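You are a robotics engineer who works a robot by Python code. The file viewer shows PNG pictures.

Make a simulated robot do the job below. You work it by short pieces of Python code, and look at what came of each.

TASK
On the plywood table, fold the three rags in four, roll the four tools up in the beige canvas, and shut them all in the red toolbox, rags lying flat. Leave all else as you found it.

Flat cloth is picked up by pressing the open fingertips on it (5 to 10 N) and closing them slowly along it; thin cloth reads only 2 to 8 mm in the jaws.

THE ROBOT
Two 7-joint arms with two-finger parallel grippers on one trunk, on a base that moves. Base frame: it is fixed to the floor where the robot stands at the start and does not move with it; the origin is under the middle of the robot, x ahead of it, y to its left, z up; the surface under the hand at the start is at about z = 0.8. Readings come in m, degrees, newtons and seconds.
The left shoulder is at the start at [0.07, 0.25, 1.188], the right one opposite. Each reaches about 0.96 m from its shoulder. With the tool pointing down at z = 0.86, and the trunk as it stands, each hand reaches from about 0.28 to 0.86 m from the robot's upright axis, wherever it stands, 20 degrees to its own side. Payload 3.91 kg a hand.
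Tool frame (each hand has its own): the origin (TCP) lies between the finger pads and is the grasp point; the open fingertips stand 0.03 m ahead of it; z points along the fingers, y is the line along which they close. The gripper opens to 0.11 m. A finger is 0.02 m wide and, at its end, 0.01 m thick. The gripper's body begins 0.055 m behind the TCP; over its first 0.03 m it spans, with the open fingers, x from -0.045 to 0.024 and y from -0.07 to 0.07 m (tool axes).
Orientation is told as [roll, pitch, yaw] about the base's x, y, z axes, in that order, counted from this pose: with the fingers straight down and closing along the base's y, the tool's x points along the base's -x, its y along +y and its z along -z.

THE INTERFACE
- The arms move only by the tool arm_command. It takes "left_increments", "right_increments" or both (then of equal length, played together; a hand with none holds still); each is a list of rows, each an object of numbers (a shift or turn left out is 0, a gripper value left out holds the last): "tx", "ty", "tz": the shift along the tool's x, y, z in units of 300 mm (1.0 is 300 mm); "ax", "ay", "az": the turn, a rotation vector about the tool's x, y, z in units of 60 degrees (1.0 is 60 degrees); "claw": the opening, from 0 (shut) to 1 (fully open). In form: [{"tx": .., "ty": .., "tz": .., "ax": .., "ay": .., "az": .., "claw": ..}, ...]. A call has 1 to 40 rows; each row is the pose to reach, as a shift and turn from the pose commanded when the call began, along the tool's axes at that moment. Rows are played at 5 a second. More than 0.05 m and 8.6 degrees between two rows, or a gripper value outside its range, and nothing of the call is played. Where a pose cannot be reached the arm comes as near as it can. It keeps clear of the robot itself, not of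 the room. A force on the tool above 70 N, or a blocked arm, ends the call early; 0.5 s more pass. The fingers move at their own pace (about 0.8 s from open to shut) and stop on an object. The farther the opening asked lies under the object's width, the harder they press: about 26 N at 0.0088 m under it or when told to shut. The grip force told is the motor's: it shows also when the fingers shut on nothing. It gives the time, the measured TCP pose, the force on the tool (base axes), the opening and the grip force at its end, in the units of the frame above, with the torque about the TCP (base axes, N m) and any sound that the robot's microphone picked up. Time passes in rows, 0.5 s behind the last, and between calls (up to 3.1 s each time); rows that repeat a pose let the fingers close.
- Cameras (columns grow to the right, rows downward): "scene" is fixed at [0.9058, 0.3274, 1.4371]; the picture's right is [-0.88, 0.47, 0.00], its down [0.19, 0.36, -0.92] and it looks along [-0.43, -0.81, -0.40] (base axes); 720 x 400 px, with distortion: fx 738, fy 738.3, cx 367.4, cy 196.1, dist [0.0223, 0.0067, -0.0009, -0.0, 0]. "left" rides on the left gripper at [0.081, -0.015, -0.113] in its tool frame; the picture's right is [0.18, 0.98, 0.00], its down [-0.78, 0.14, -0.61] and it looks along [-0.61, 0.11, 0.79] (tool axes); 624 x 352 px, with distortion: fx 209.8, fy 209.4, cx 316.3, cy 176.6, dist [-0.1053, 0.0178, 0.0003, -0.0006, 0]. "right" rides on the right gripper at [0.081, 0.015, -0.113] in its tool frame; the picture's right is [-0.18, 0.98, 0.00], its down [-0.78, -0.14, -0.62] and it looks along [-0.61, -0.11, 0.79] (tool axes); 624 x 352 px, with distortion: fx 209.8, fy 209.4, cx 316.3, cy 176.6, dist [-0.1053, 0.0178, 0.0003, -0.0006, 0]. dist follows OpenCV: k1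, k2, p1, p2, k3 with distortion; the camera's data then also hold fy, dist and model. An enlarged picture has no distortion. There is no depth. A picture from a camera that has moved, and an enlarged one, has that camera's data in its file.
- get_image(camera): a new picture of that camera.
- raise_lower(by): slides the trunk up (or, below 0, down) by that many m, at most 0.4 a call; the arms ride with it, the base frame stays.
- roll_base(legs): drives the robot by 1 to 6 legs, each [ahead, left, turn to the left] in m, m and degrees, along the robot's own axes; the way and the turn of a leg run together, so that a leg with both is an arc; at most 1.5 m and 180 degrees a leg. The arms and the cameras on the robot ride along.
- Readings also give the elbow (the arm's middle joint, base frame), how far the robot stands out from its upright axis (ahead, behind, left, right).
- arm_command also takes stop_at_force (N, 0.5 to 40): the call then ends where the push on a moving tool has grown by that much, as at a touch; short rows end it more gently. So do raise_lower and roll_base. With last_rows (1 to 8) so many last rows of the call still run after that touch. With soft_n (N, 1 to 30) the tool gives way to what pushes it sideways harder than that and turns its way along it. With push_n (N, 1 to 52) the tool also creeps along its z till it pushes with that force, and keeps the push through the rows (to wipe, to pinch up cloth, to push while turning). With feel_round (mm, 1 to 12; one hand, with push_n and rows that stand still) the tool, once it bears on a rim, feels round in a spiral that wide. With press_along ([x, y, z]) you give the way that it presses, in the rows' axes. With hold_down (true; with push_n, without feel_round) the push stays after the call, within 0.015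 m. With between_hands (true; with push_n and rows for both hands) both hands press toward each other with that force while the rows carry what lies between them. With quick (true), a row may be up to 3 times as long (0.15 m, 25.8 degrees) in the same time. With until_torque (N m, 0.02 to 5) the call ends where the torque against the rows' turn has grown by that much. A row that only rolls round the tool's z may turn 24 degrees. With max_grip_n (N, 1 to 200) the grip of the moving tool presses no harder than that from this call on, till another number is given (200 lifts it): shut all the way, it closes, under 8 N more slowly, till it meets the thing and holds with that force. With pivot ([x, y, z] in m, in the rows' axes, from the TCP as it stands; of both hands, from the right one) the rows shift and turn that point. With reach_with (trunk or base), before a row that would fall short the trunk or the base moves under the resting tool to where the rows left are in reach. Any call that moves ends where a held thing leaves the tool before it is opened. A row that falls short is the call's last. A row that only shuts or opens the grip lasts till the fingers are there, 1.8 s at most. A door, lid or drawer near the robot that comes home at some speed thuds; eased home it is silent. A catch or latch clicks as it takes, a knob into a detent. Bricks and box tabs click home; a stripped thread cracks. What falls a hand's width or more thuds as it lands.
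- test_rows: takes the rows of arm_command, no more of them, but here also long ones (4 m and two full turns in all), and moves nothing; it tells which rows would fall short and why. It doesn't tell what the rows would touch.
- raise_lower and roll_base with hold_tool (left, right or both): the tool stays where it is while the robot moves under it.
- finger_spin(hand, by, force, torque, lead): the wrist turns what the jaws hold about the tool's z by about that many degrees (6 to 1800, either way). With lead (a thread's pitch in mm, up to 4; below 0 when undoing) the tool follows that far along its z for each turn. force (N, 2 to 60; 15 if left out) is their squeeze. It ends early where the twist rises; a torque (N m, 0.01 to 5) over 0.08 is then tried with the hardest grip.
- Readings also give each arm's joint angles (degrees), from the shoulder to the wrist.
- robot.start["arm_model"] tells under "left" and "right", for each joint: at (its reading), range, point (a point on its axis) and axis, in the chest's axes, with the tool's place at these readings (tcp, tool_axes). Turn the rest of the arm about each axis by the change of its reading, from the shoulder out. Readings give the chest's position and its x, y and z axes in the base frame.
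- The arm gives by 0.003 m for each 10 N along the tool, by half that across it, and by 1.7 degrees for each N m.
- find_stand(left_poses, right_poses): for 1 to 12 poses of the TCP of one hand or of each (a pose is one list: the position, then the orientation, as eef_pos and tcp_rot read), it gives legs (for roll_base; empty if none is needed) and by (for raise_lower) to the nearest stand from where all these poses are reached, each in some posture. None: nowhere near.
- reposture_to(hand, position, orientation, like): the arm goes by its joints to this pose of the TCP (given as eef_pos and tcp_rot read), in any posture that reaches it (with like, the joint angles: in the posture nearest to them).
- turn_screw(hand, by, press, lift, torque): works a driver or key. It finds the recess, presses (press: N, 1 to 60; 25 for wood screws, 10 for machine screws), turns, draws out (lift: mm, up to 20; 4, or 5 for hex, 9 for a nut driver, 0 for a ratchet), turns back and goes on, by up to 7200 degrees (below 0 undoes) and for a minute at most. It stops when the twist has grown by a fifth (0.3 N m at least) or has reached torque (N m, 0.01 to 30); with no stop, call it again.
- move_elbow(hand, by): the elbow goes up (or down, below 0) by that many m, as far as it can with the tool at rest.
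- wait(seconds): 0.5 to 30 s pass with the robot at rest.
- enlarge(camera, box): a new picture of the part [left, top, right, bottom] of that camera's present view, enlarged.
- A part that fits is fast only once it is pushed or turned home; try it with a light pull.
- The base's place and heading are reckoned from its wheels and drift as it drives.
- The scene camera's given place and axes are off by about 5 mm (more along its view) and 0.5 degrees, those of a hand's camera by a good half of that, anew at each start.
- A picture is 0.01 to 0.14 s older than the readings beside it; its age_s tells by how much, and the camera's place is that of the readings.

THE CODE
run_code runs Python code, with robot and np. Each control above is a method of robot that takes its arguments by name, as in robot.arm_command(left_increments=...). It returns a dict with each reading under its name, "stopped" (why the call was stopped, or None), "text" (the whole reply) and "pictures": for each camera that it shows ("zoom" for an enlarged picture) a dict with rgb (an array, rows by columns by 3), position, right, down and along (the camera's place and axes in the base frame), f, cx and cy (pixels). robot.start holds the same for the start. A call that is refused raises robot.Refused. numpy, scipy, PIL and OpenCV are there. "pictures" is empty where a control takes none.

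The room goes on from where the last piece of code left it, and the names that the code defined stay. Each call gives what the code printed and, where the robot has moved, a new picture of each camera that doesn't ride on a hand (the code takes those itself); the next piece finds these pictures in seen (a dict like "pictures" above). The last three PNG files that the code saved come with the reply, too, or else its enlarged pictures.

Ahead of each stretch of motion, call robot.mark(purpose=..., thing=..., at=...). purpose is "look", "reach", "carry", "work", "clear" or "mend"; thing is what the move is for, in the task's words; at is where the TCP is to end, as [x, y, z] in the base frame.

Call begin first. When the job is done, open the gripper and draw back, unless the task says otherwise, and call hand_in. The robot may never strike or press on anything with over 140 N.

Request:
begin()

```text
The code runs in /workdir/runs/start0.
time: 0.0
left_eef_pos: [0.5766, -0.0035, 1.1626]
left_tcp_rot: [-0.3, -0.4, 0.1]
left_contact_force: [0.0, 0.0, 0.0]
left_wrist_torque: [0.0, 0.0, 0.0]
left_width: 0.11
left_finger_force: 0.0
left_joint angles: [106.3, 16.3, -87.0, 87.5, 105.0, -97.5, 72.8]
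left_elbow: [0.4439, 0.343, 1.2981]
right_eef_pos: [0.3888, -0.4165, 1.0902]
right_tcp_rot: [0.3, -0.3, -0.3]
right_contact_force: [0.0, 0.0, 0.0]
right_wrist_torque: [0.0, 0.0, 0.0]
right_width: 0.11
right_finger_force: 0.1
right_joint angles: [129.7, 86.9, -113.5, 129.3, -78.3, 100.7, -136.7]
right_elbow: [0.1061, -0.6479, 1.207]
trunk travel left (down, up): [-0.623, 0.317]
robot x, y, heading: [-0.002, -0.001, 0.1]
stands out: [0.63, 0.29, 0.41, 0.72]
chest position: [0.004, -0.0018, 1.1872]
chest axes: [[1.0, 0.0, -0.0033], [0.0, 1.0, 0.0016], [0.0033, -0.0016, 1.0]]
at 0 s; pictures: scene
```

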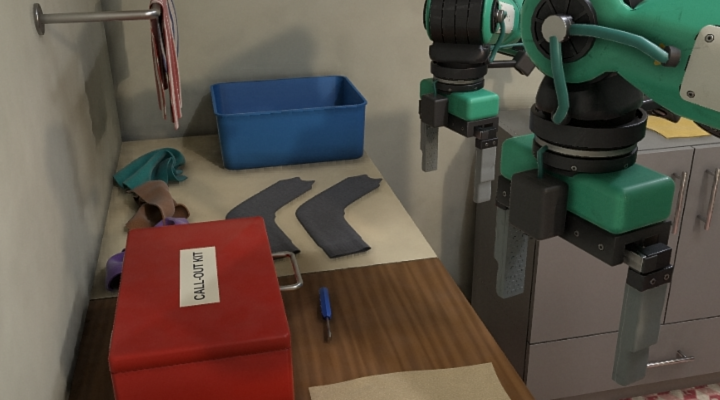

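```python
from PIL import Image
print({k:v for k,v in robot.start.items() if k not in('pictures','text')})
def save(p,name):
    Image.fromarray(p['rgb']).save(name)
for c in ['left','right']:
    r=robot.get_image(camera=c)
    p=r['pictures'][c]
    print(c,{k:v for k,v in p.items() if k!='rgb'})
    Image.fromarray(p['rgb']).resize((1248,704),Image.LANCZOS).save(c+'.png')
r=robot.get_image(camera='scene');p=r['pictures']['scene']
print({k:v for k,v in p.items() if k!='rgb'})
Image.fromarray(p['rgb']).resize((1440,800),Image.LANCZOS).save('scene.png')
```

```text
{'stopped': None, 'time': 0.0, 'left_eef_pos': [0.5766, -0.0035, 1.1626], 'left_tcp_rot': [-0.3, -0.4, 0.1], 'left_contact_force': [0.0, 0.0, 0.0], 'left_wrist_torque': [0.0, 0.0, 0.0], 'left_width': 0.11, 'left_finger_force': 0.0, 'left_joint angles': [106.3, 16.3, -87.0, 87.5, 105.0, -97.5, 72.8], 'left_elbow': [0.4439, 0.343, 1.2981], 'right_eef_pos': [0.3888, -0.4165, 1.0902], 'right_tcp_rot': [0.3, -0.3, -0.3], 'right_contact_force': [0.0, 0.0, 0.0], 'right_wrist_torque': [0.0, 0.0, 0.0], 'right_width': 0.11, 'right_finger_force': 0.1, 'right_joint angles': [129.7, 86.9, -113.5, 129.3, -78.3, 100.7, -136.7], 'right_elbow': [0.1061, -0.6479, 1.207], 'trunk travel left (down, up)': [-0.623, 0.317], 'robot x, y, heading': [-0.002, -0.001, 0.1], 'stands out': [0.63, 0.29, 0.41, 0.72], 'chest position': [0.004, -0.0018, 1.1872], 'chest axes': [[1.0, 0.0, -0.0033], [0.0, 1.0, 0.0016], [0.0033, -0.0016, 1.0]], 'arm_model': {'left': {'at': [106.27, 16.3, -87.01, 87.47, 104.99, -97.5, 72.75], 'range': [[-66.0, 170.0], [-23.0, 147.0], [-147.0, 147.0], [2.0, 144.0], [-164.0, 164.0], [-115.0, 115.0], [-172.0, 172.0]], 'point': [[0.0661, 0.1763, 0.0003], [0.0661, 0.2519, 0.0002], [0.1765, 0.2856, 0.0327], [0.4393, 0.3451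, 0.1114], [0.4924, 0.2397, 0.1336], [0.5664, 0.002, 0.1695], [0.5672, 0.0015, 0.1145]], 'axis': [[0.0, -1.0, 0.0016], [-0.2833, 0.0015, 0.959], [-0.9205, -0.2811, -0.2715], [0.297, -0.0516, -0.9535], [-0.2944, 0.945, -0.1428], [-0.9543, -0.2988, -0.0098], [-0.0131, 0.0089, 0.9999]], 'slides': [False, False, False, False, False, False, False], 'tcp': [0.5689, 0.0003, -0.0205], 'tool_axes': [[-0.9999, -0.0024, -0.013], [-0.0023, 1.0, -0.009], [0.0131, -0.0089, -0.9999]]}, 'right': {'at': [129.7, 86.93, -113.5, 129.29, -78.29, 100.68, -136.69], 'range': [[-66.0, 170.0], [-23.0, 147.0], [-147.0, 147.0], [2.0, 144.0], [-164.0, 164.0], [-115.0, 115.0], [-172.0, 172.0]], 'point': [[0.0661, -0.1725, 0.0008], [0.0661, -0.2481, 0.0009], [0.071, -0.3679, 0.0053], [0.1017, -0.6465, 0.021], [0.1992, -0.5819, 0.0481], [0.3793, -0.4132, 0.0972], [0.3799, -0.4131, 0.0422]], 'axis': [[0.0, -1.0, 0.0016], [0.6413, -0.0012, -0.7673], [0.0411, -0.9985, 0.036], [-0.2826, 0.0229, 0.959], [0.7157, 0.6706, 0.1949], [-0.6827, 0.7307, -0.0071], [0.0119, 0.0015, -0.9999]], 'slides': [False, False, False, False, False, False, False], 'tcp': [0.3815, -0.4129, -0.0928], 'tool_axes': [[-0.9999, 0.0044, -0.0119], [0.0044, 1.0, 0.0015], [0.0119, 0.0015, -0.9999]]}}}
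left {'position': array([ 0.4957, -0.0166,  1.2737]), 'right': array([-0.1825,  0.9831, -0.0068]), 'down': array([0.7718, 0.1476, 0.6186]), 'along': array([ 0.6092,  0.1077, -0.7857]), 'f': 209.8, 'cx': 316.3, 'cy': 176.6, 'fy': 209.4, 'dist': array([-0.1053,  0.0178,  0.0003, -0.0006,  0.    ]), 'model': 'radial', 'age_s': 0.121}
right {'position': array([ 0.3074, -0.4011,  1.2038]), 'right': array([0.1806, 0.9835, 0.0054]), 'down': array([ 0.7727, -0.1452,  0.6179]), 'along': array([ 0.6086, -0.1074, -0.7862]), 'f': 209.8, 'cx': 316.3, 'cy': 176.6, 'fy': 209.4, 'dist': array([-0.1053,  0.0178,  0.0003, -0.0006,  0.    ]), 'model': 'radial', 'age_s': 0.109}
{'position': array([0.9058, 0.3274, 1.4371]), 'right': array([-0.8819,  0.4714,  0.    ]), 'down': array([ 0.1901,  0.3557, -0.9151]), 'along': array([-0.4313, -0.807 , -0.4033]), 'f': 738.0, 'cx': 367.4, 'cy': 196.1, 'fy': 738.3, 'dist': array([ 0.0223,  0.0067, -0.0009, -0.    ,  0.    ]), 'model': 'radial', 'age_s': 0.132}
at 0 s; pictures: left.png, right.png, scene.png
```

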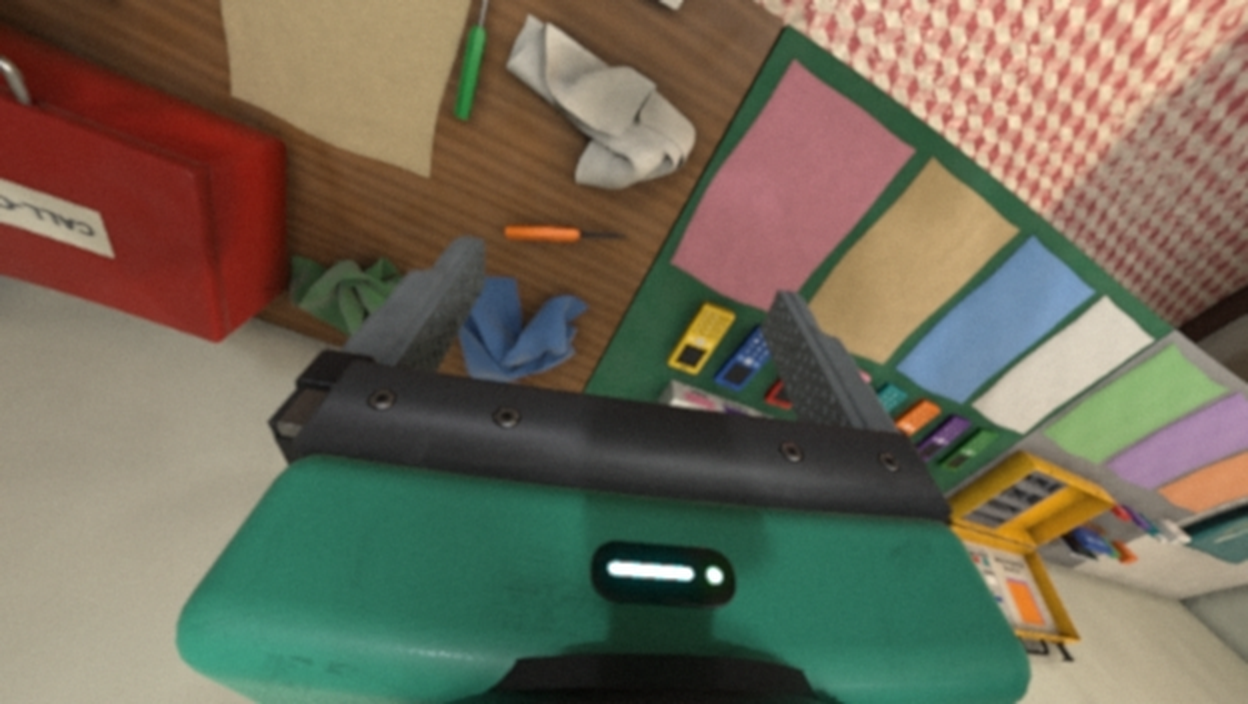

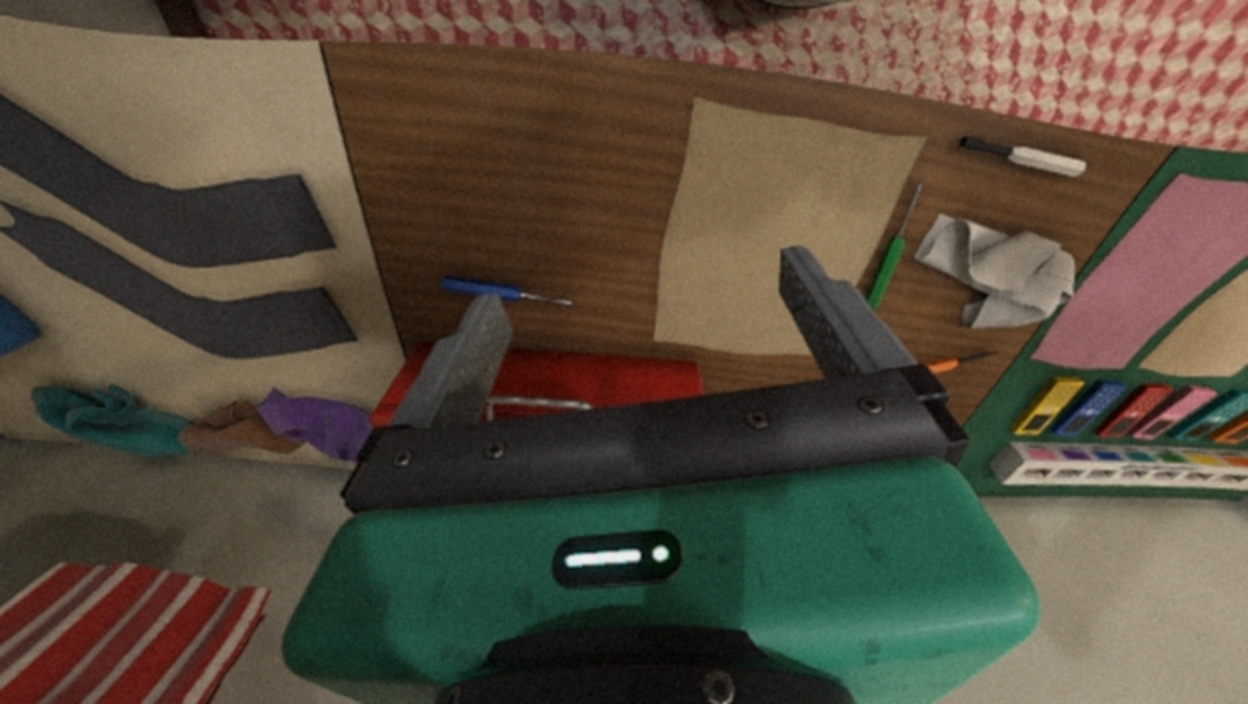

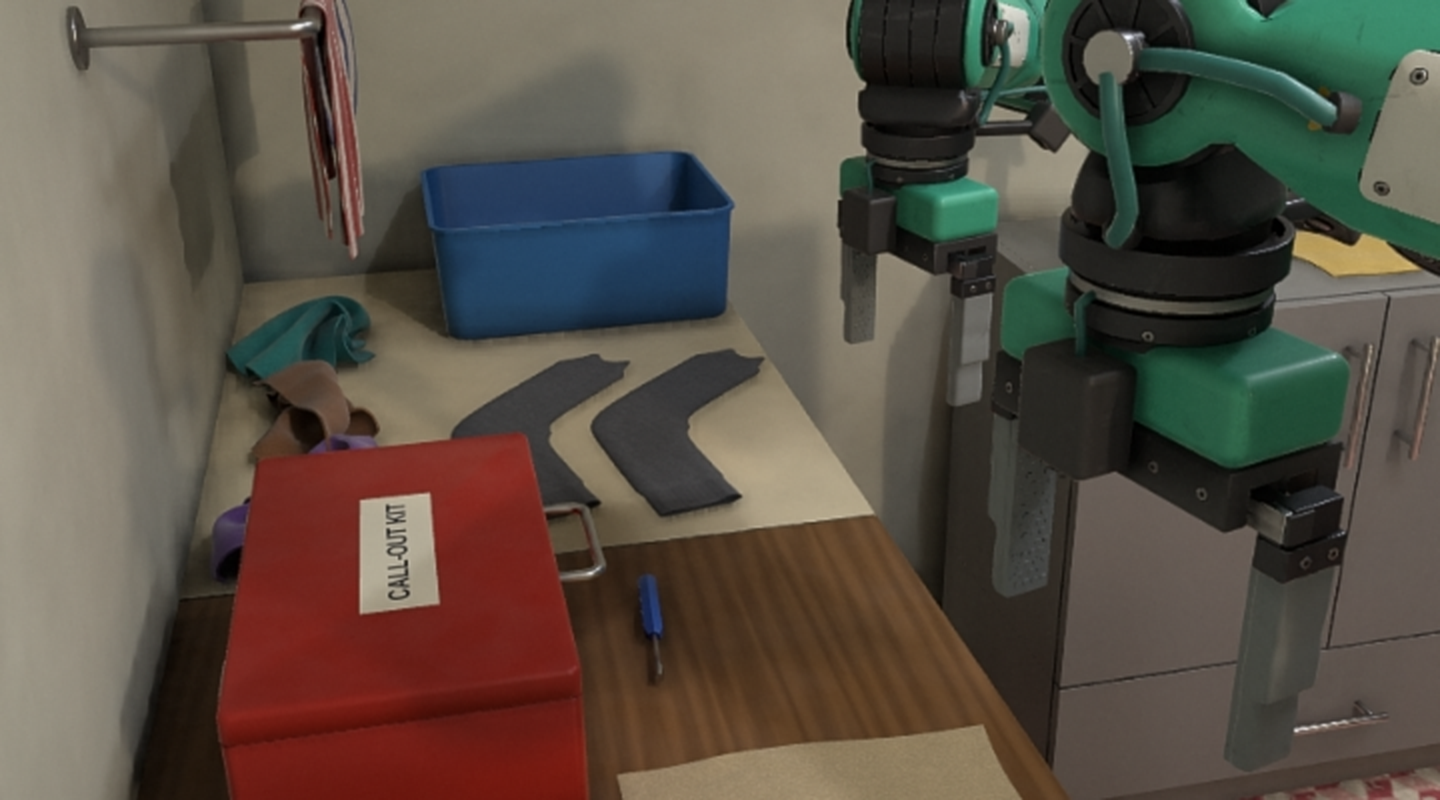

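```python
import cv2, json
from PIL import Image, ImageDraw
from scipy.spatial.transform import Rotation as Rot
def proj(p,P):
    P=np.asarray(P,float); d=P-np.asarray(p['position'])
    x=d@np.asarray(p['right']); y=d@np.asarray(p['down']); z=d@np.asarray(p['along'])
    z=np.where(z<1e-3,np.nan,z)
    x=x/z;y=y/z
    if p.get('dist') is not None:
        k1,k2,p1,p2,k3=p['dist']; r2=x*x+y*y
        r2=np.where(r2>5.5,np.nan,r2)
        f=1+k1*r2+k2*r2**2+k3*r2**3
        x,y=x*f+2*p1*x*y+p2*(r2+2*x*x), y*f+p1*(r2+2*y*y)+2*p2*x*y
    return np.stack([p['f']*x+p['cx'],p.get('fy',p['f'])*y+p['cy']],-1)
def ray(p,u,v):
    K=np.array([[p['f'],0,p['cx']],[0,p.get('fy',p['f']),p['cy']],[0,0,1]],float)
    dist=np.asarray(p['dist'],float) if p.get('dist') is not None else np.zeros(5)
    q=cv2.undistortPointsIter(np.array([[[u,v]]],float),K,dist,None,None,(3,100,1e-9))[0,0]
    d=q[0]*np.asarray(p['right'])+q[1]*np.asarray(p['down'])+np.asarray(p['along'])
    return d/np.linalg.norm(d)
def onz(p,u,v,z):
    d=ray(p,u,v);o=np.asarray(p['position']);return o+d*(z-o[2])/d[2]
def tri(obs):
    A=np.zeros((3,3));b=np.zeros(3)
    for p,u,v in obs:
        d=ray(p,u,v);M=np.eye(3)-np.outer(d,d);A+=M;b+=M@np.asarray(p['position'])
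    X=np.linalg.solve(A,b)
    return X,[np.round(proj(p,X)-[u,v],1).tolist() for p,u,v in obs]
def ortho(p,xr,yr,z=0.8,s=1000,grid=0.05,name=None,marks=()):
    # picture: up=+x, left=+y
    H=int((xr[1]-xr[0])*s);W=int((yr[1]-yr[0])*s)
    X=xr[1]-(np.arange(H)+.5)/s;Y=yr[1]-(np.arange(W)+.5)/s
    P=np.stack([np.repeat(X[:,None],W,1),np.repeat(Y[None],H,0),np.full((H,W),z)],-1)
    uv=np.nan_to_num(proj(p,P),nan=-100).astype(np.float32)
    im=cv2.remap(p['rgb'],uv[...,0],uv[...,1],cv2.INTER_CUBIC)
    I=Image.fromarray(im)
    if grid:
        D=ImageDraw.Draw(I,'RGBA')
        for x in np.arange(np.ceil(xr[0]/grid)*grid,xr[1]+1e-6,grid):
            r=(xr[1]-x)*s;D.line([(0,r),(W,r)],fill=(255,255,255,60));D.text((2,r),'%.2f'%x,fill=(255,255,0,255))
        for y in np.arange(np.ceil(yr[0]/grid)*grid,yr[1]+1e-6,grid):
            c=(yr[1]-y)*s;D.line([(c,0),(c,H)],fill=(255,255,255,60));D.text((c+2,2),'%.2f'%y,fill=(0,255,255,255))
        for m in marks:
            r=(xr[1]-m[0])*s;c=(yr[1]-m[1])*s;D.ellipse([c-4,r-4,c+4,r+4],outline=(255,0,255,255),width=2)
    if name: I.save(name)
    return I
def pic(c): return robot.get_image(camera=c)['pictures'][c]
L0=pic('left');R0=pic('right');S0=pic('scene')
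ortho(L0,(0.2,1.0),(-0.7,0.6),name='oL.png')
ortho(R0,(0.2,1.0),(-0.9,0.5),name='oR.png')
ortho(S0,(0.2,1.0),(-1.0,0.3),name='oS.png')
```

```text
at 0 s; pictures: oL.png, oR.png, oS.png
```

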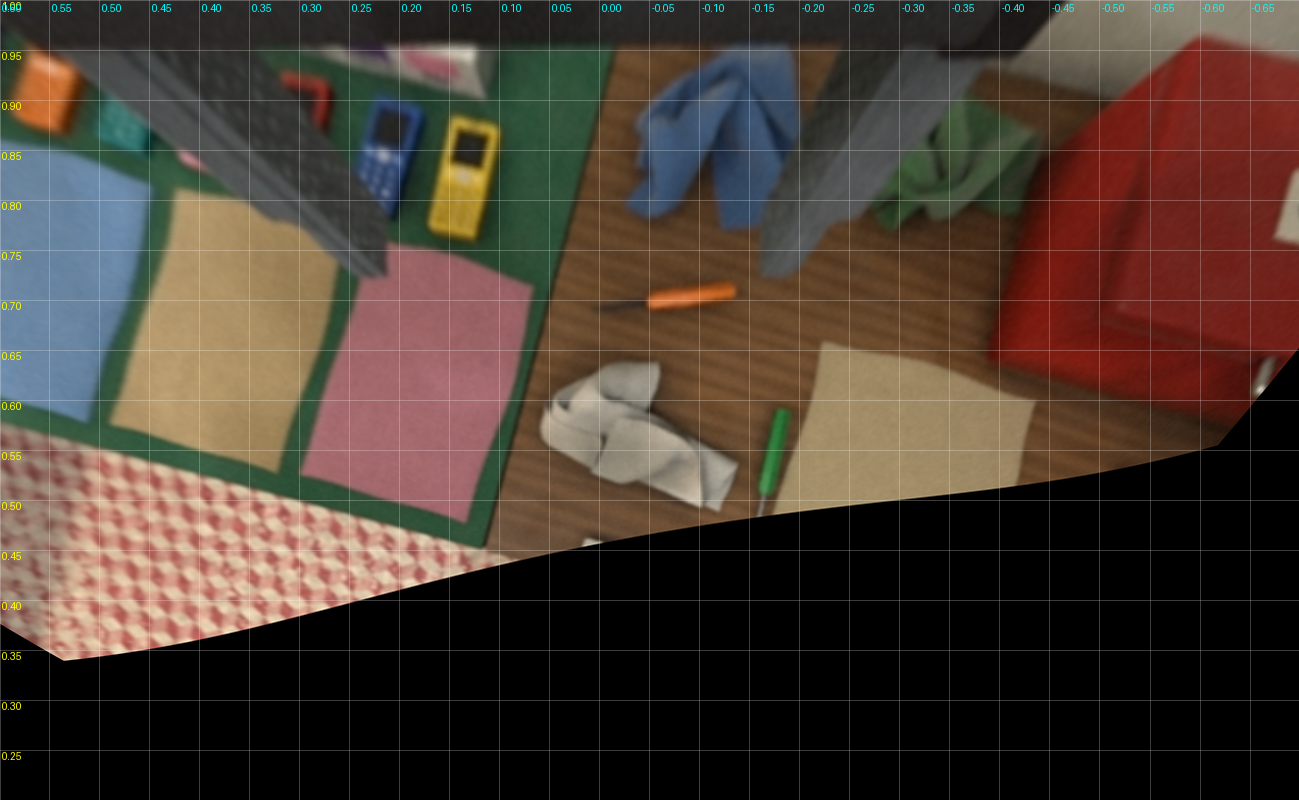

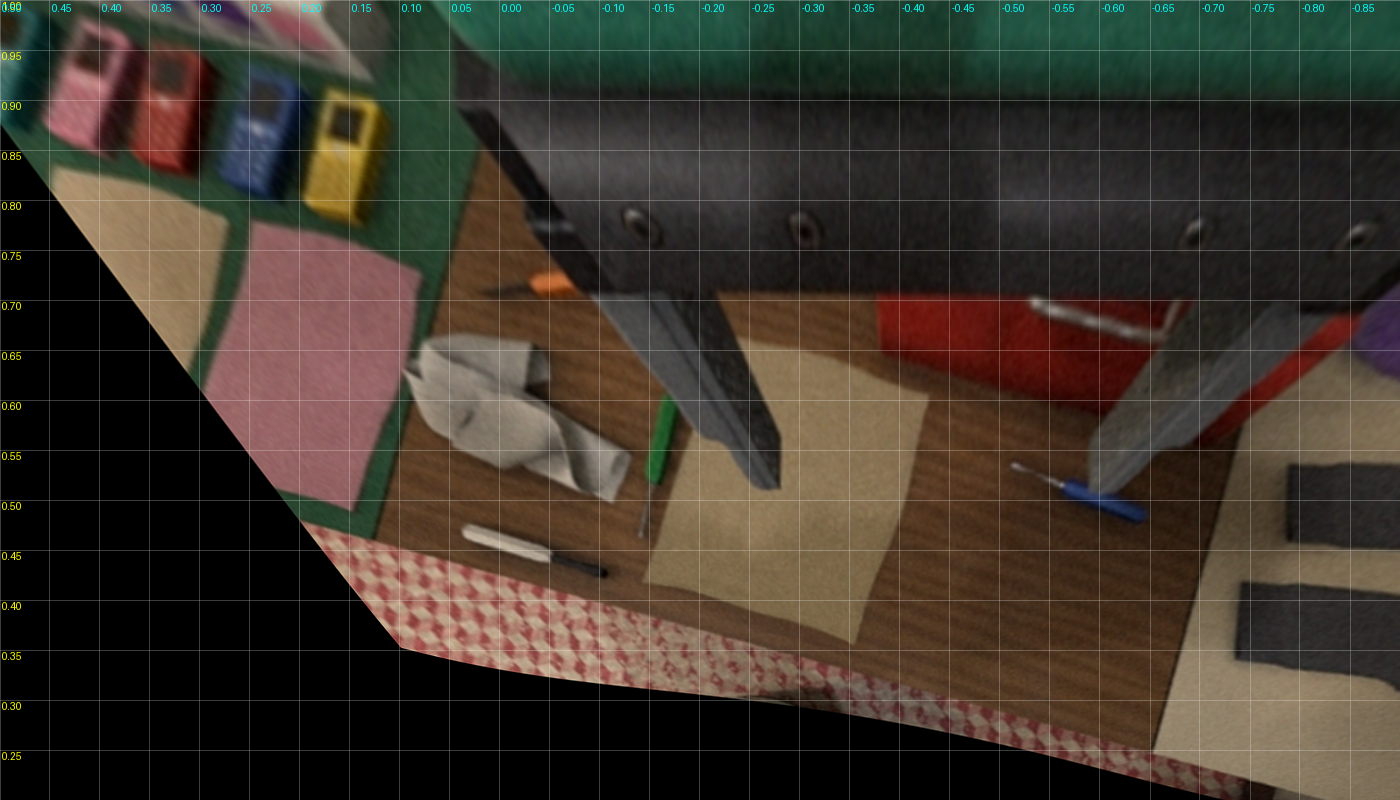

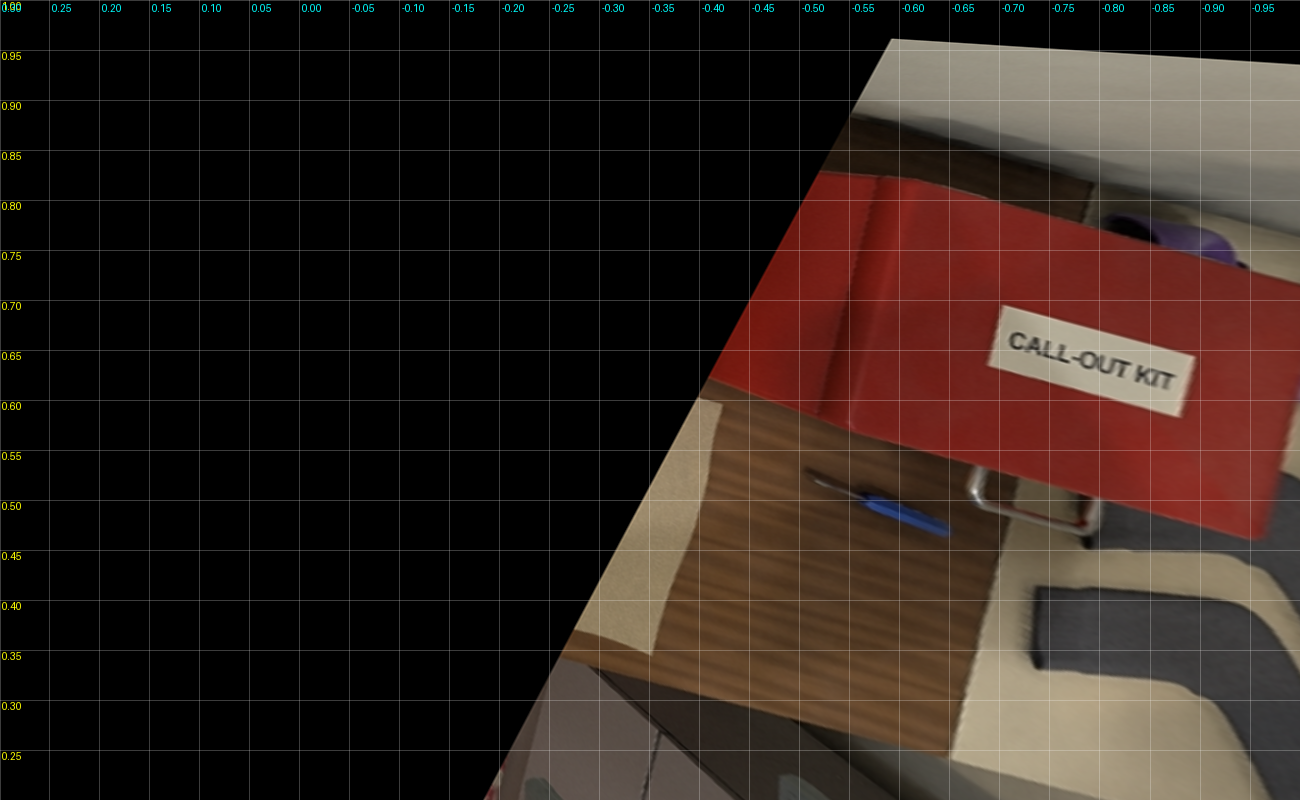

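```python
def zoom(c,box):
    r=robot.enlarge(camera=c,box=[int(b) for b in box]);return r['pictures']['zoom']
z1=zoom('left',[240,0,370,110]);print({k:v for k,v in z1.items() if k!='rgb'},z1['rgb'].shape)
z2=zoom('left',[200,110,330,200]);print({k:v for k,v in z2.items() if k!='rgb'},z2['rgb'].shape)
z3=zoom('left',[120,100,240,190])
save(z1,'z1.png');save(z2,'z2.png');save(z3,'z3.png')
```

```text
{'position': array([ 0.4957, -0.0166,  1.2737]), 'right': array([-0.1825,  0.9831, -0.0068]), 'down': array([0.7718, 0.1476, 0.6186]), 'along': array([ 0.6092,  0.1077, -0.7857]), 'f': 579.7, 'cx': 346.2, 'cy': 536.7, 'age_s': 0.121} (350, 624, 3)
{'position': array([ 0.4957, -0.0166,  1.2737]), 'right': array([-0.1825,  0.9831, -0.0068]), 'down': array([0.7718, 0.1476, 0.6186]), 'along': array([ 0.6092,  0.1077, -0.7857]), 'f': 781.7, 'cx': 512.3, 'cy': 259.7, 'age_s': 0.121} (350, 624, 3)
at 0 s; pictures: z1.png, z2.png, z3.png
```

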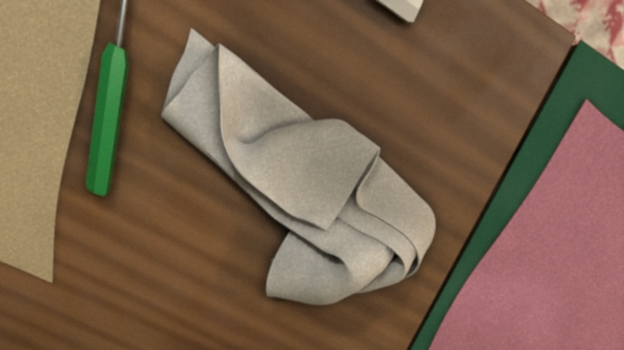

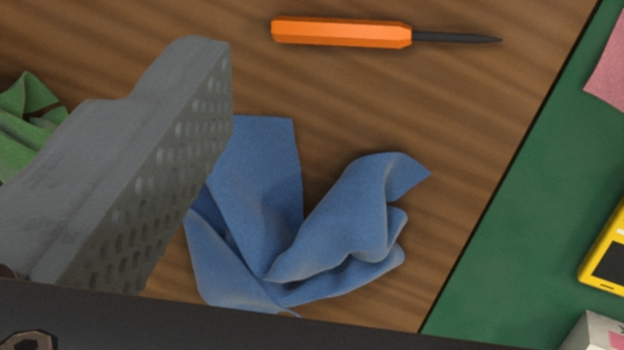

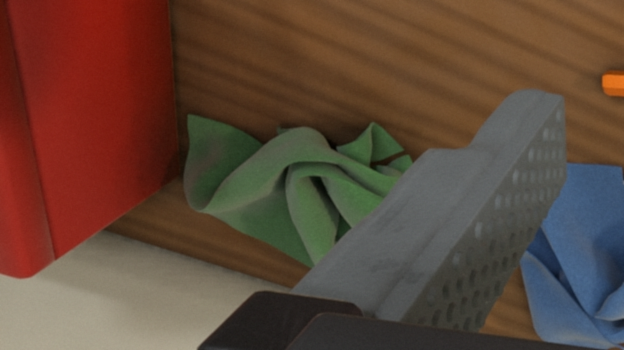

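```python
zs1=zoom('scene',[90,190,400,400]);zr1=zoom('right',[150,120,400,240]);zr2=zoom('right',[320,20,610,190])
for n,z in(('z1',zs1),('z2',zr1),('z3',zr2)):
    im=Image.fromarray(z['rgb']);print(im.size,z['f']);im.resize((im.width*2,im.height*2),Image.LANCZOS).save(n+'.png')
```

```text
(720, 399) 1402.6
(624, 350) 492.8
(624, 350) 365.2
at 0 s; pictures: z1.png, z2.png, z3.png
```

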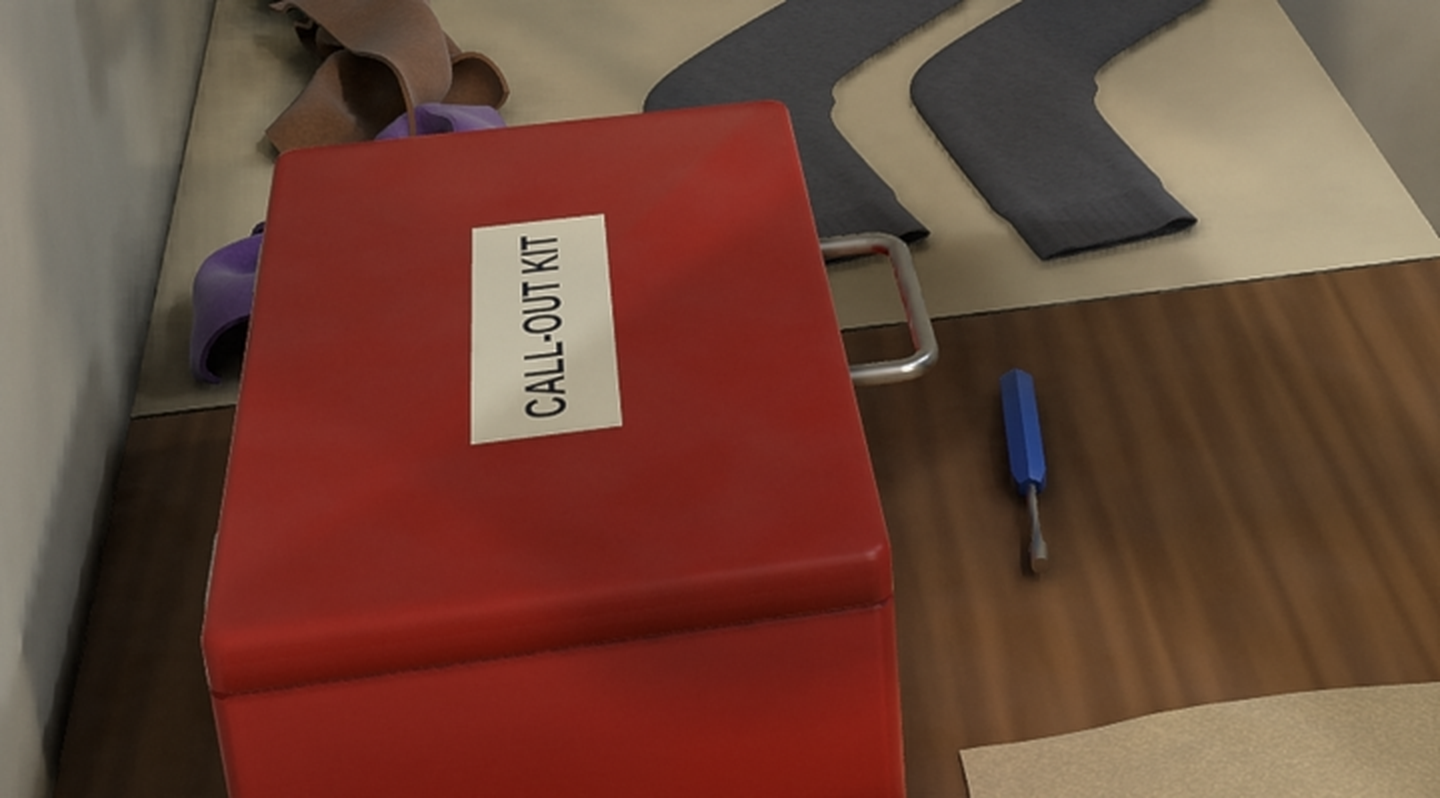

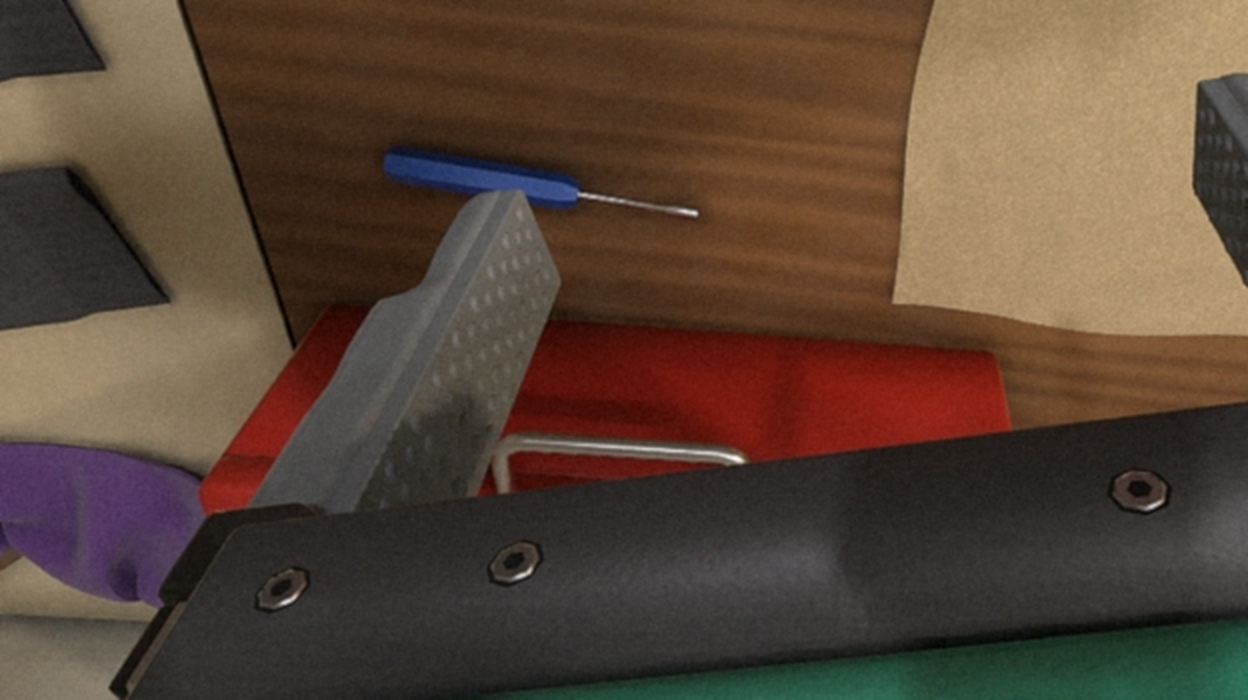

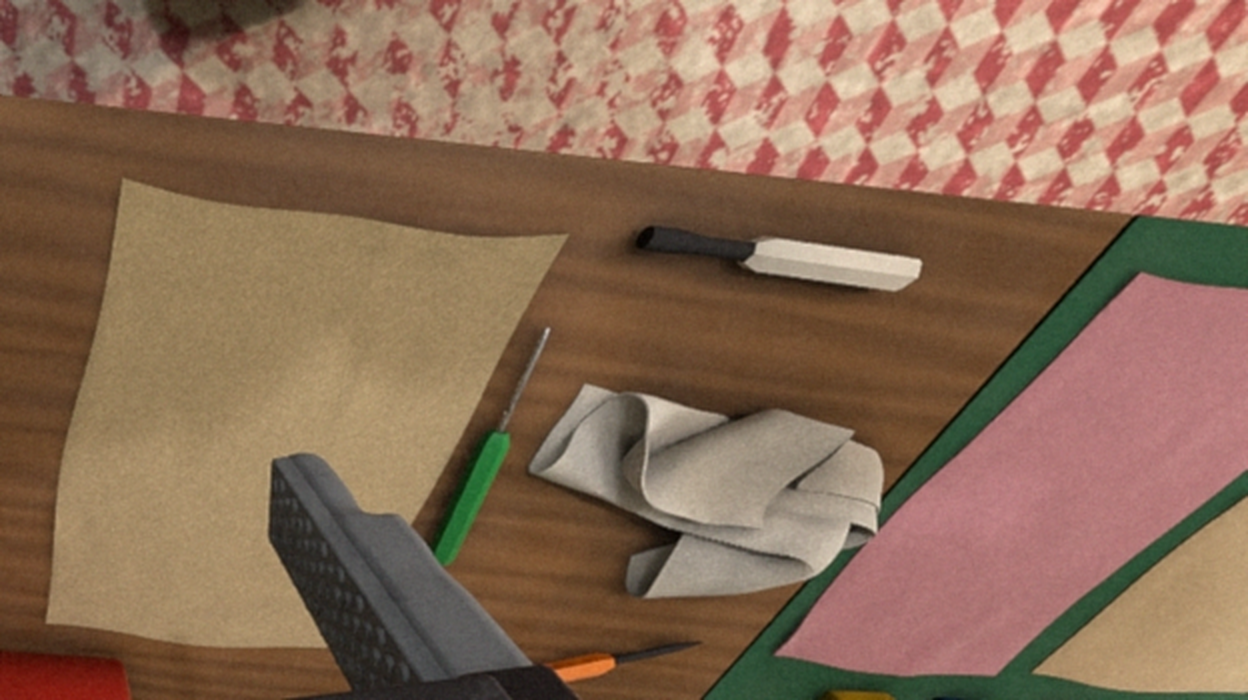

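```python
np.set_printoptions(precision=4,suppress=True,linewidth=160)
print('canvas FR',tri([(zs1,961/2,750/2),(zr1,893/2,302/2),(L0,231/2,96/2)]))
print('pink NR',tri([(zr2,1142/2,273/2),(z1,586,99)]))
print('table FL',tri([(zr2,1137/2,216/2),(z1,578,42)]))
print('table FR',tri([(R0,321/2,43/2),(S0,876/2,516/2)]))
print('canvas NR',tri([(zr2,123/2,179/2),(S0,983/2,726/2)]))
print('sock',tri([(zr1,168/2,302/2),(zs1,930/2,234/2)]))
print('blue tip',tri([(zr1,697/2,213/2),(zs1,1040/2,572/2)]))
print('box FL bottom',tri([(zr1,995/2,353/2),(L0,283/2,143/2)]))
print('box top FL',tri([(zs1,885/2,545/2),(L0,197/2,172/2)]))
print('box top BL',tri([(zs1,205/2,640/2),(L0,218/2,340/2)]))
print('box top FR',tri([(zs1,783/2,102/2),(zr1,203/2,495/2)]))
print('handle L',tri([(zs1,925/2,365/2),(zr1,738/2,457/2)]))
print('handle R',tri([(zs1,893/2,244/2),(zr1,508/2,443/2)]))
print('table BR',onz(zs1,132/2,418/2,0.8))
print('box FR bottom',onz(zr1,330/2,307/2,0.803))
print('base?',onz(R0,780/2,5/2,0.1))
O=np.array([0.245,-0.655]);
```

```text
canvas FR (array([ 0.5978, -0.4256,  0.8047]), [[-6.2, -7.9], [1.4, -3.2], [2.3, -0.1]])
pink NR (array([0.4803, 0.1287, 0.8169]), [[3.7, -2.7], [-3.6, 4.2]])
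table FL (array([0.4545, 0.114 , 0.8119]), [[2.8, -2.1], [-2.7, 3.3]])
table FR (array([ 0.2472, -0.645 ,  0.803 ]), [[1.1, -2.6], [-2.4, -1.0]])
canvas NR (array([ 0.3517, -0.3503,  0.8023]), [[3.6, -6.3], [-4.1, -0.5]])
sock (array([ 0.4903, -0.7097,  0.86  ]), [[14.1, -15.9], [-10.8, -15.3]])
blue tip (array([ 0.5285, -0.506 ,  0.8051]), [[3.0, -4.8], [-5.6, -4.0]])
box FL bottom (array([ 0.6394, -0.3802,  0.8102]), [[0.1, -0.1], [-0.0, 0.0]])
box top FL (array([ 0.6372, -0.3767,  0.9274]), [[-0.6, -0.8], [0.4, -0.1]])
box top BL (array([ 0.8361, -0.4399,  0.9221]), [[-2.1, -5.4], [1.7, -0.8]])
box top FR (array([ 0.5499, -0.7026,  0.9298]), [[-2.2, -3.8], [3.4, -4.0]])
handle L (array([ 0.5777, -0.4901,  0.92  ]), [[-4.1, -4.2], [2.8, -4.5]])
handle R (array([ 0.5527, -0.5776,  0.9212]), [[-3.0, -3.6], [2.6, -3.9]])
table BR [ 0.8172 -0.7905  0.8   ]
box FR bottom [ 0.5534 -0.7077  0.803 ]
base? [ 0.2863 -0.0701  0.1   ]
at 0 s; pictures: none, as the robot has not moved
```

```python
TH=np.radians(-15.2);O=np.array([0.246,-0.648,0.0])
RT=Rot.from_euler('z',TH).as_matrix()
def T2B(p): return O+RT@np.asarray(p,float)
def B2T(p): return RT.T@(np.asarray(p,float)-O)
print('cabinet foot',B2T(onz(S0,700,387,0.0)),B2T(onz(S0,655,396,0.0)))
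print('far wall corner',B2T(onz(S0,122,141,0.8)))
print('robot',B2T([0,0,0]))
for n,p in dict(boxFL=[0.6372,-0.3767,0.9274],boxBL=[0.8361,-0.4399,0.922],boxFR=[0.5499,-0.7026,0.93],hL=[0.5777,-0.4901,0.92],hR=[0.5527,-0.5776,0.9212],tFL=[0.4545,0.114,0.81],tBR=[0.8172,-0.7905,0.8]).items(): print(n,B2T(p))
AM=robot.start['arm_model']
def fk(hand,q,chest_p,chest_R):
    m=AM[hand];R=np.eye(3);t=np.zeros(3);pts=[]
    for i in range(7):
        a=np.array(m['axis'][i]);p=np.array(m['point'][i]);pts.append(R@p+t)
        Ri=Rot.from_rotvec(a/np.linalg.norm(a)*np.radians(q[i]-m['at'][i])).as_matrix()
        t=t+R@(p-Ri@p);R=R@Ri
    P=R@np.array(m['tcp'])+t;Rt=R@np.array(m['tool_axes']).T
    return chest_p+chest_R@P,chest_R@Rt,[chest_p+chest_R@x for x in pts]
cp=np.array(robot.start['chest position']);cR=np.array(robot.start['chest axes']).T
for h in('left','right'):
    P,R,pts=fk(h,robot.start[h+'_joint angles'],cp,cR);print(P,R,[np.linalg.norm(pts[i+1]-pts[i]).round(3) for i in range(6)],np.linalg.norm(pts[5]-pts[3]),np.linalg.norm(pts[3]-pts[1]))
def orthoT(p,ur,vr,z=0.803,s=1000,grid=0.05,name=None,marks=(),ret=False):
    H=int(round((ur[1]-ur[0])*s));W=int(round((vr[1]-vr[0])*s))
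    X=ur[1]-(np.arange(H)+.5)/s;Y=vr[1]-(np.arange(W)+.5)/s
    P=np.stack([np.repeat(X[:,None],W,1),np.repeat(Y[None],H,0),np.full((H,W),z)],-1)@RT.T+O
    ps=p if isinstance(p,list) else [p]
    im=np.zeros((H,W,3),np.uint8)
    for q in ps:
        uv=np.nan_to_num(proj(q,P),nan=-100).astype(np.float32)
        h,w=q['rgb'].shape[:2]
        ok=(uv[...,0]>=0)&(uv[...,0]<=w-1)&(uv[...,1]>=0)&(uv[...,1]<=h-1)
        t=cv2.remap(q['rgb'],uv[...,0],uv[...,1],cv2.INTER_CUBIC,borderMode=cv2.BORDER_REPLICATE);im[ok]=t[ok]
    if ret: return im
    I=Image.fromarray(im)
    if grid:
        D=ImageDraw.Draw(I,'RGBA')
        for x in np.arange(np.ceil(ur[0]/grid-1e-9)*grid,ur[1]+1e-6,grid):
            r=(ur[1]-x)*s;D.line([(0,r),(W,r)],fill=(255,255,255,50));D.text((2,r),'%.2f'%x,fill=(255,255,0,255))
        for y in np.arange(np.ceil(vr[0]/grid-1e-9)*grid,vr[1]+1e-6,grid):
            c=(vr[1]-y)*s;D.line([(c,0),(c,H)],fill=(255,255,255,50));D.text((c+2,2),'%.2f'%y,fill=(0,255,255,255))
        for m in marks:
            r=(ur[1]-m[0])*s;c=(vr[1]-m[1])*s;D.ellipse([c-4,r-4,c+4,r+4],outline=(255,0,255,255),width=2)
    if name: I.save(name)
    return I
orthoT([R0,zr1,zr2],(-0.05,0.62),(-0.1,0.9),s=1300,name='a.png',z=0.805)
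orthoT([L0,z1,z2,z3],(-0.05,0.62),(-0.1,0.9),s=1300,name='b.png',z=0.805)
```

```text
cabinet foot [-1.0096 -0.4393  0.    ] [-0.8533 -0.4312  0.    ]
far wall corner [ 0.5935 -0.7768  0.8   ]
robot [-0.4073  0.5608  0.    ]
boxFL [0.3064 0.3644 0.9274]
boxBL [0.5149 0.3555 0.922 ]
boxFR [0.3076 0.027  0.93  ]
hL [0.2787 0.2393 0.92  ]
hR [0.2775 0.1484 0.9212]
tFL [0.0014 0.79   0.81  ]
tBR [0.5886 0.0122 0.8   ]
[ 0.5726 -0.0015  1.1651] [[-0.9999 -0.0026  0.0102]
 [-0.0027  1.     -0.0074]
 [-0.0101 -0.0075 -1.    ]] [np.float64(0.076), np.float64(0.12), np.float64(0.281), np.float64(0.12), np.float64(0.252), np.float64(0.055)] 0.3704707978730488 0.400413858076595
[ 0.3852 -0.4145  1.0925] [[-0.9999  0.0037  0.0085]
 [ 0.0037  1.      0.0024]
 [-0.0085  0.0023 -0.9999]] [np.float64(0.076), np.float64(0.12), np.float64(0.281), np.float64(0.12), np.float64(0.252), np.float64(0.055)] 0.37053672069238236 0.4004928290962101
at 0 s; pictures: a.png, b.png
```

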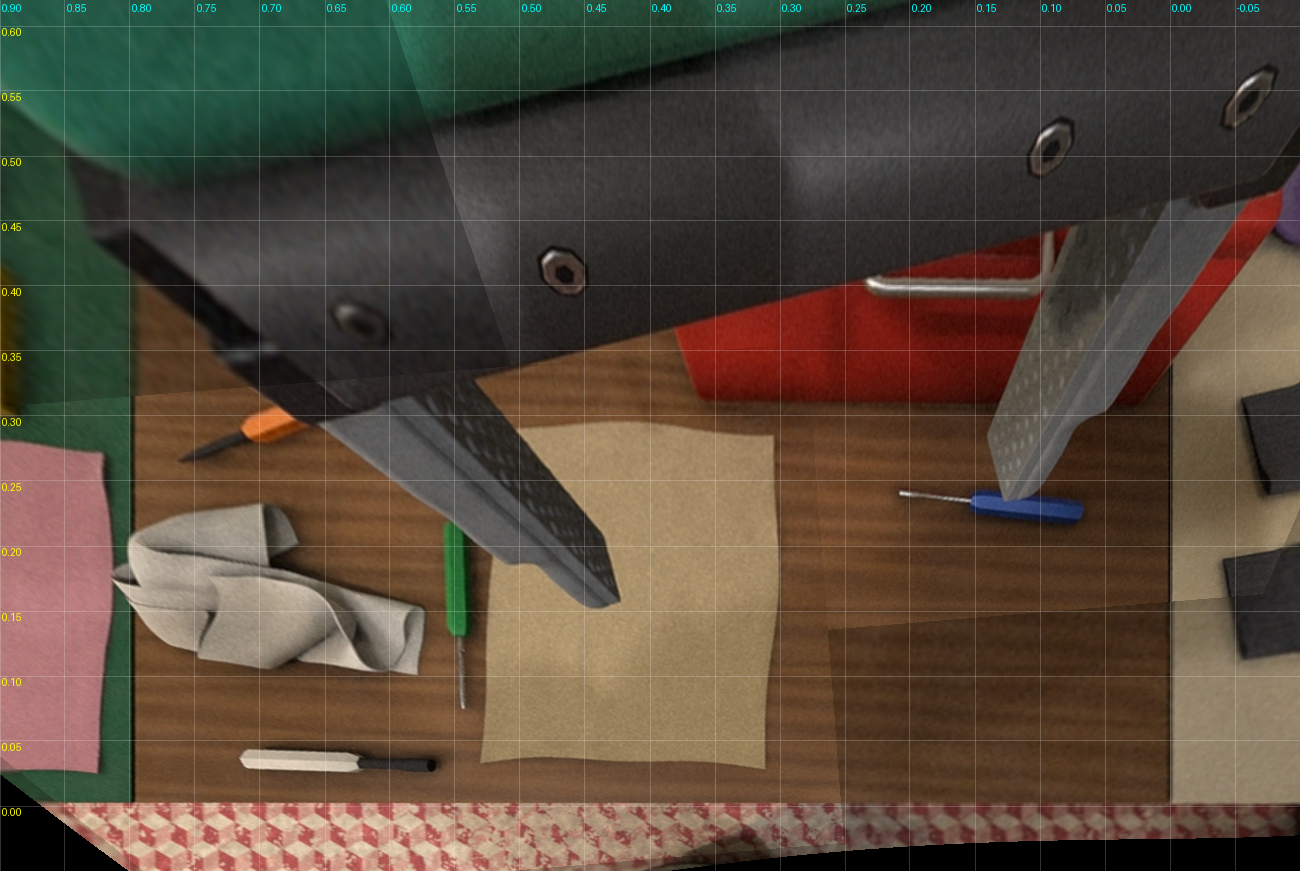

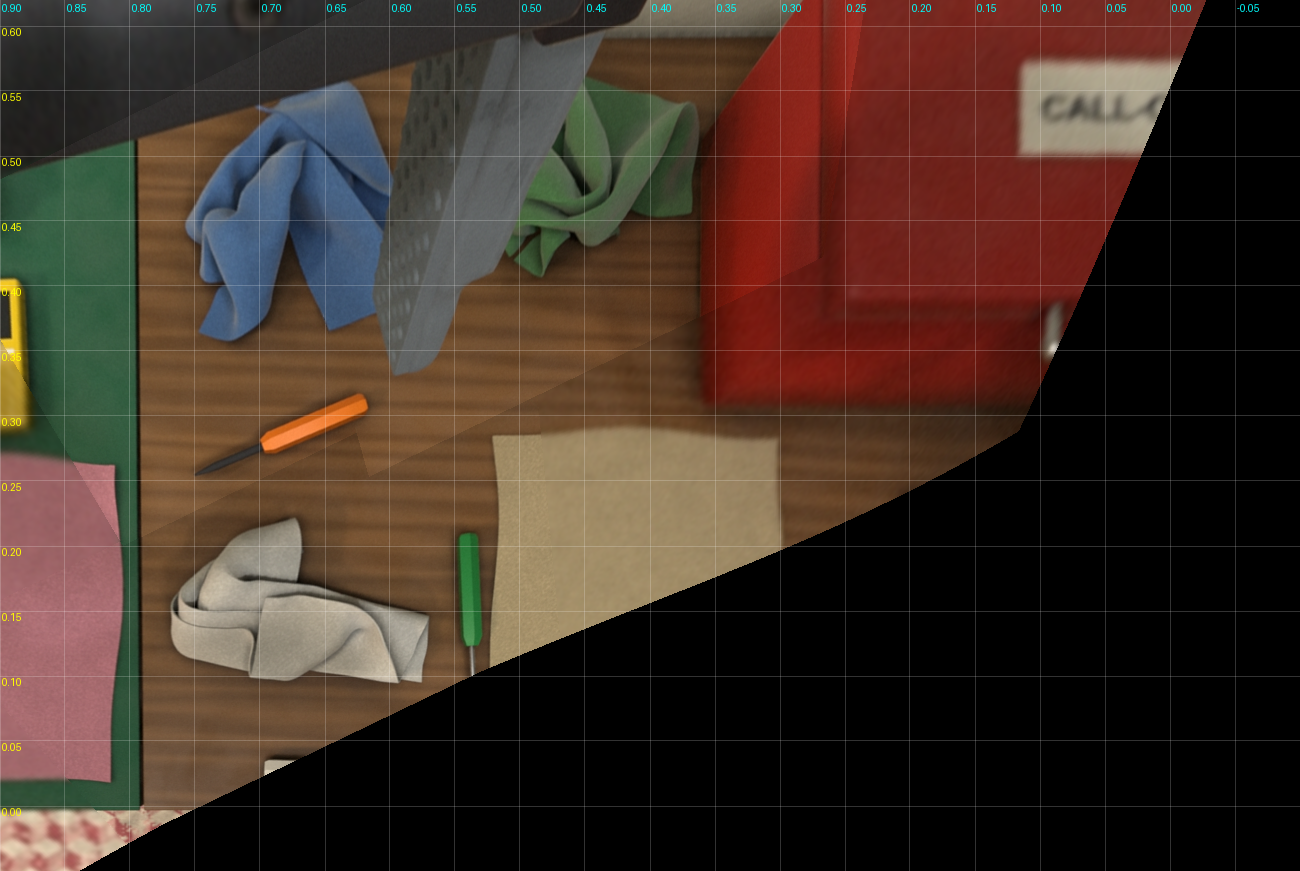

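```python
ST={}
def upd(r):
    for k,v in r.items():
        if k not in('pictures','text'): ST[k]=v
    return r
upd(robot.start)
x,y,h=ST['robot x, y, heading'];tg=T2B([-0.35,0.35,0]);th=TH-np.radians(h)
d=Rot.from_euler('z',-h,degrees=True).as_matrix()[:2,:2]@(tg[:2]-[x,y])
V=np.array([[np.sin(th),-(1-np.cos(th))],[1-np.cos(th),np.sin(th)]])/th
leg=np.linalg.solve(V,d);print(leg,np.degrees(th))
robot.mark(purpose='reach',thing='rags on the plywood table',at=[0.556,-0.37,1.163])
r=upd(robot.roll_base(legs=[[float(leg[0]),float(leg[1]),float(np.degrees(th))]]));print(r['text'])
L1=pic('left');R1=pic('right')
orthoT([R1],(-0.05,0.62),(-0.1,0.9),s=1300,name='a.png',z=0.805)
orthoT([L1],(-0.05,0.62),(-0.1,0.9),s=1300,name='b.png',z=0.805)
```

```text
[ 0.0307 -0.216 ] -15.299999999999999
time: 2.3
left_eef_pos: [0.5551, -0.3756, 1.1628]
left_tcp_rot: [-0.3, -0.3, -15.5]
left_contact_force: [0.1, 0.1, 0.2]
left_wrist_torque: [-0.01, 0.01, 0.01]
left_width: 0.11
left_finger_force: 0.1
left_joint angles: [106.3, 16.3, -87.0, 87.4, 105.0, -97.6, 72.7]
left_elbow: [0.52, -0.0071, 1.2981]
right_eef_pos: [0.2625, -0.7228, 1.0903]
right_tcp_rot: [0.3, -0.2, -15.9]
right_contact_force: [-0.4, 0.0, 0.1]
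right_wrist_torque: [0.0, -0.06, 0.01]
right_width: 0.11
right_finger_force: 0.1
right_joint angles: [129.6, 86.9, -113.5, 129.3, -78.2, 100.7, -136.7]
right_elbow: [-0.0732, -0.871, 1.2071]
trunk travel left (down, up): [-0.623, 0.317]
robot x, y, heading: [-0.0005, -0.2188, -15.7]
stands out: [0.63, 0.29, 0.41, 0.72]
chest position: [0.0037, -0.22, 1.1871]
chest axes: [[0.963, -0.2694, -0.0033], [0.2694, 0.963, 0.0011], [0.0029, -0.002, 1.0]]
at 2 s; pictures: scene, a.png, b.png
```

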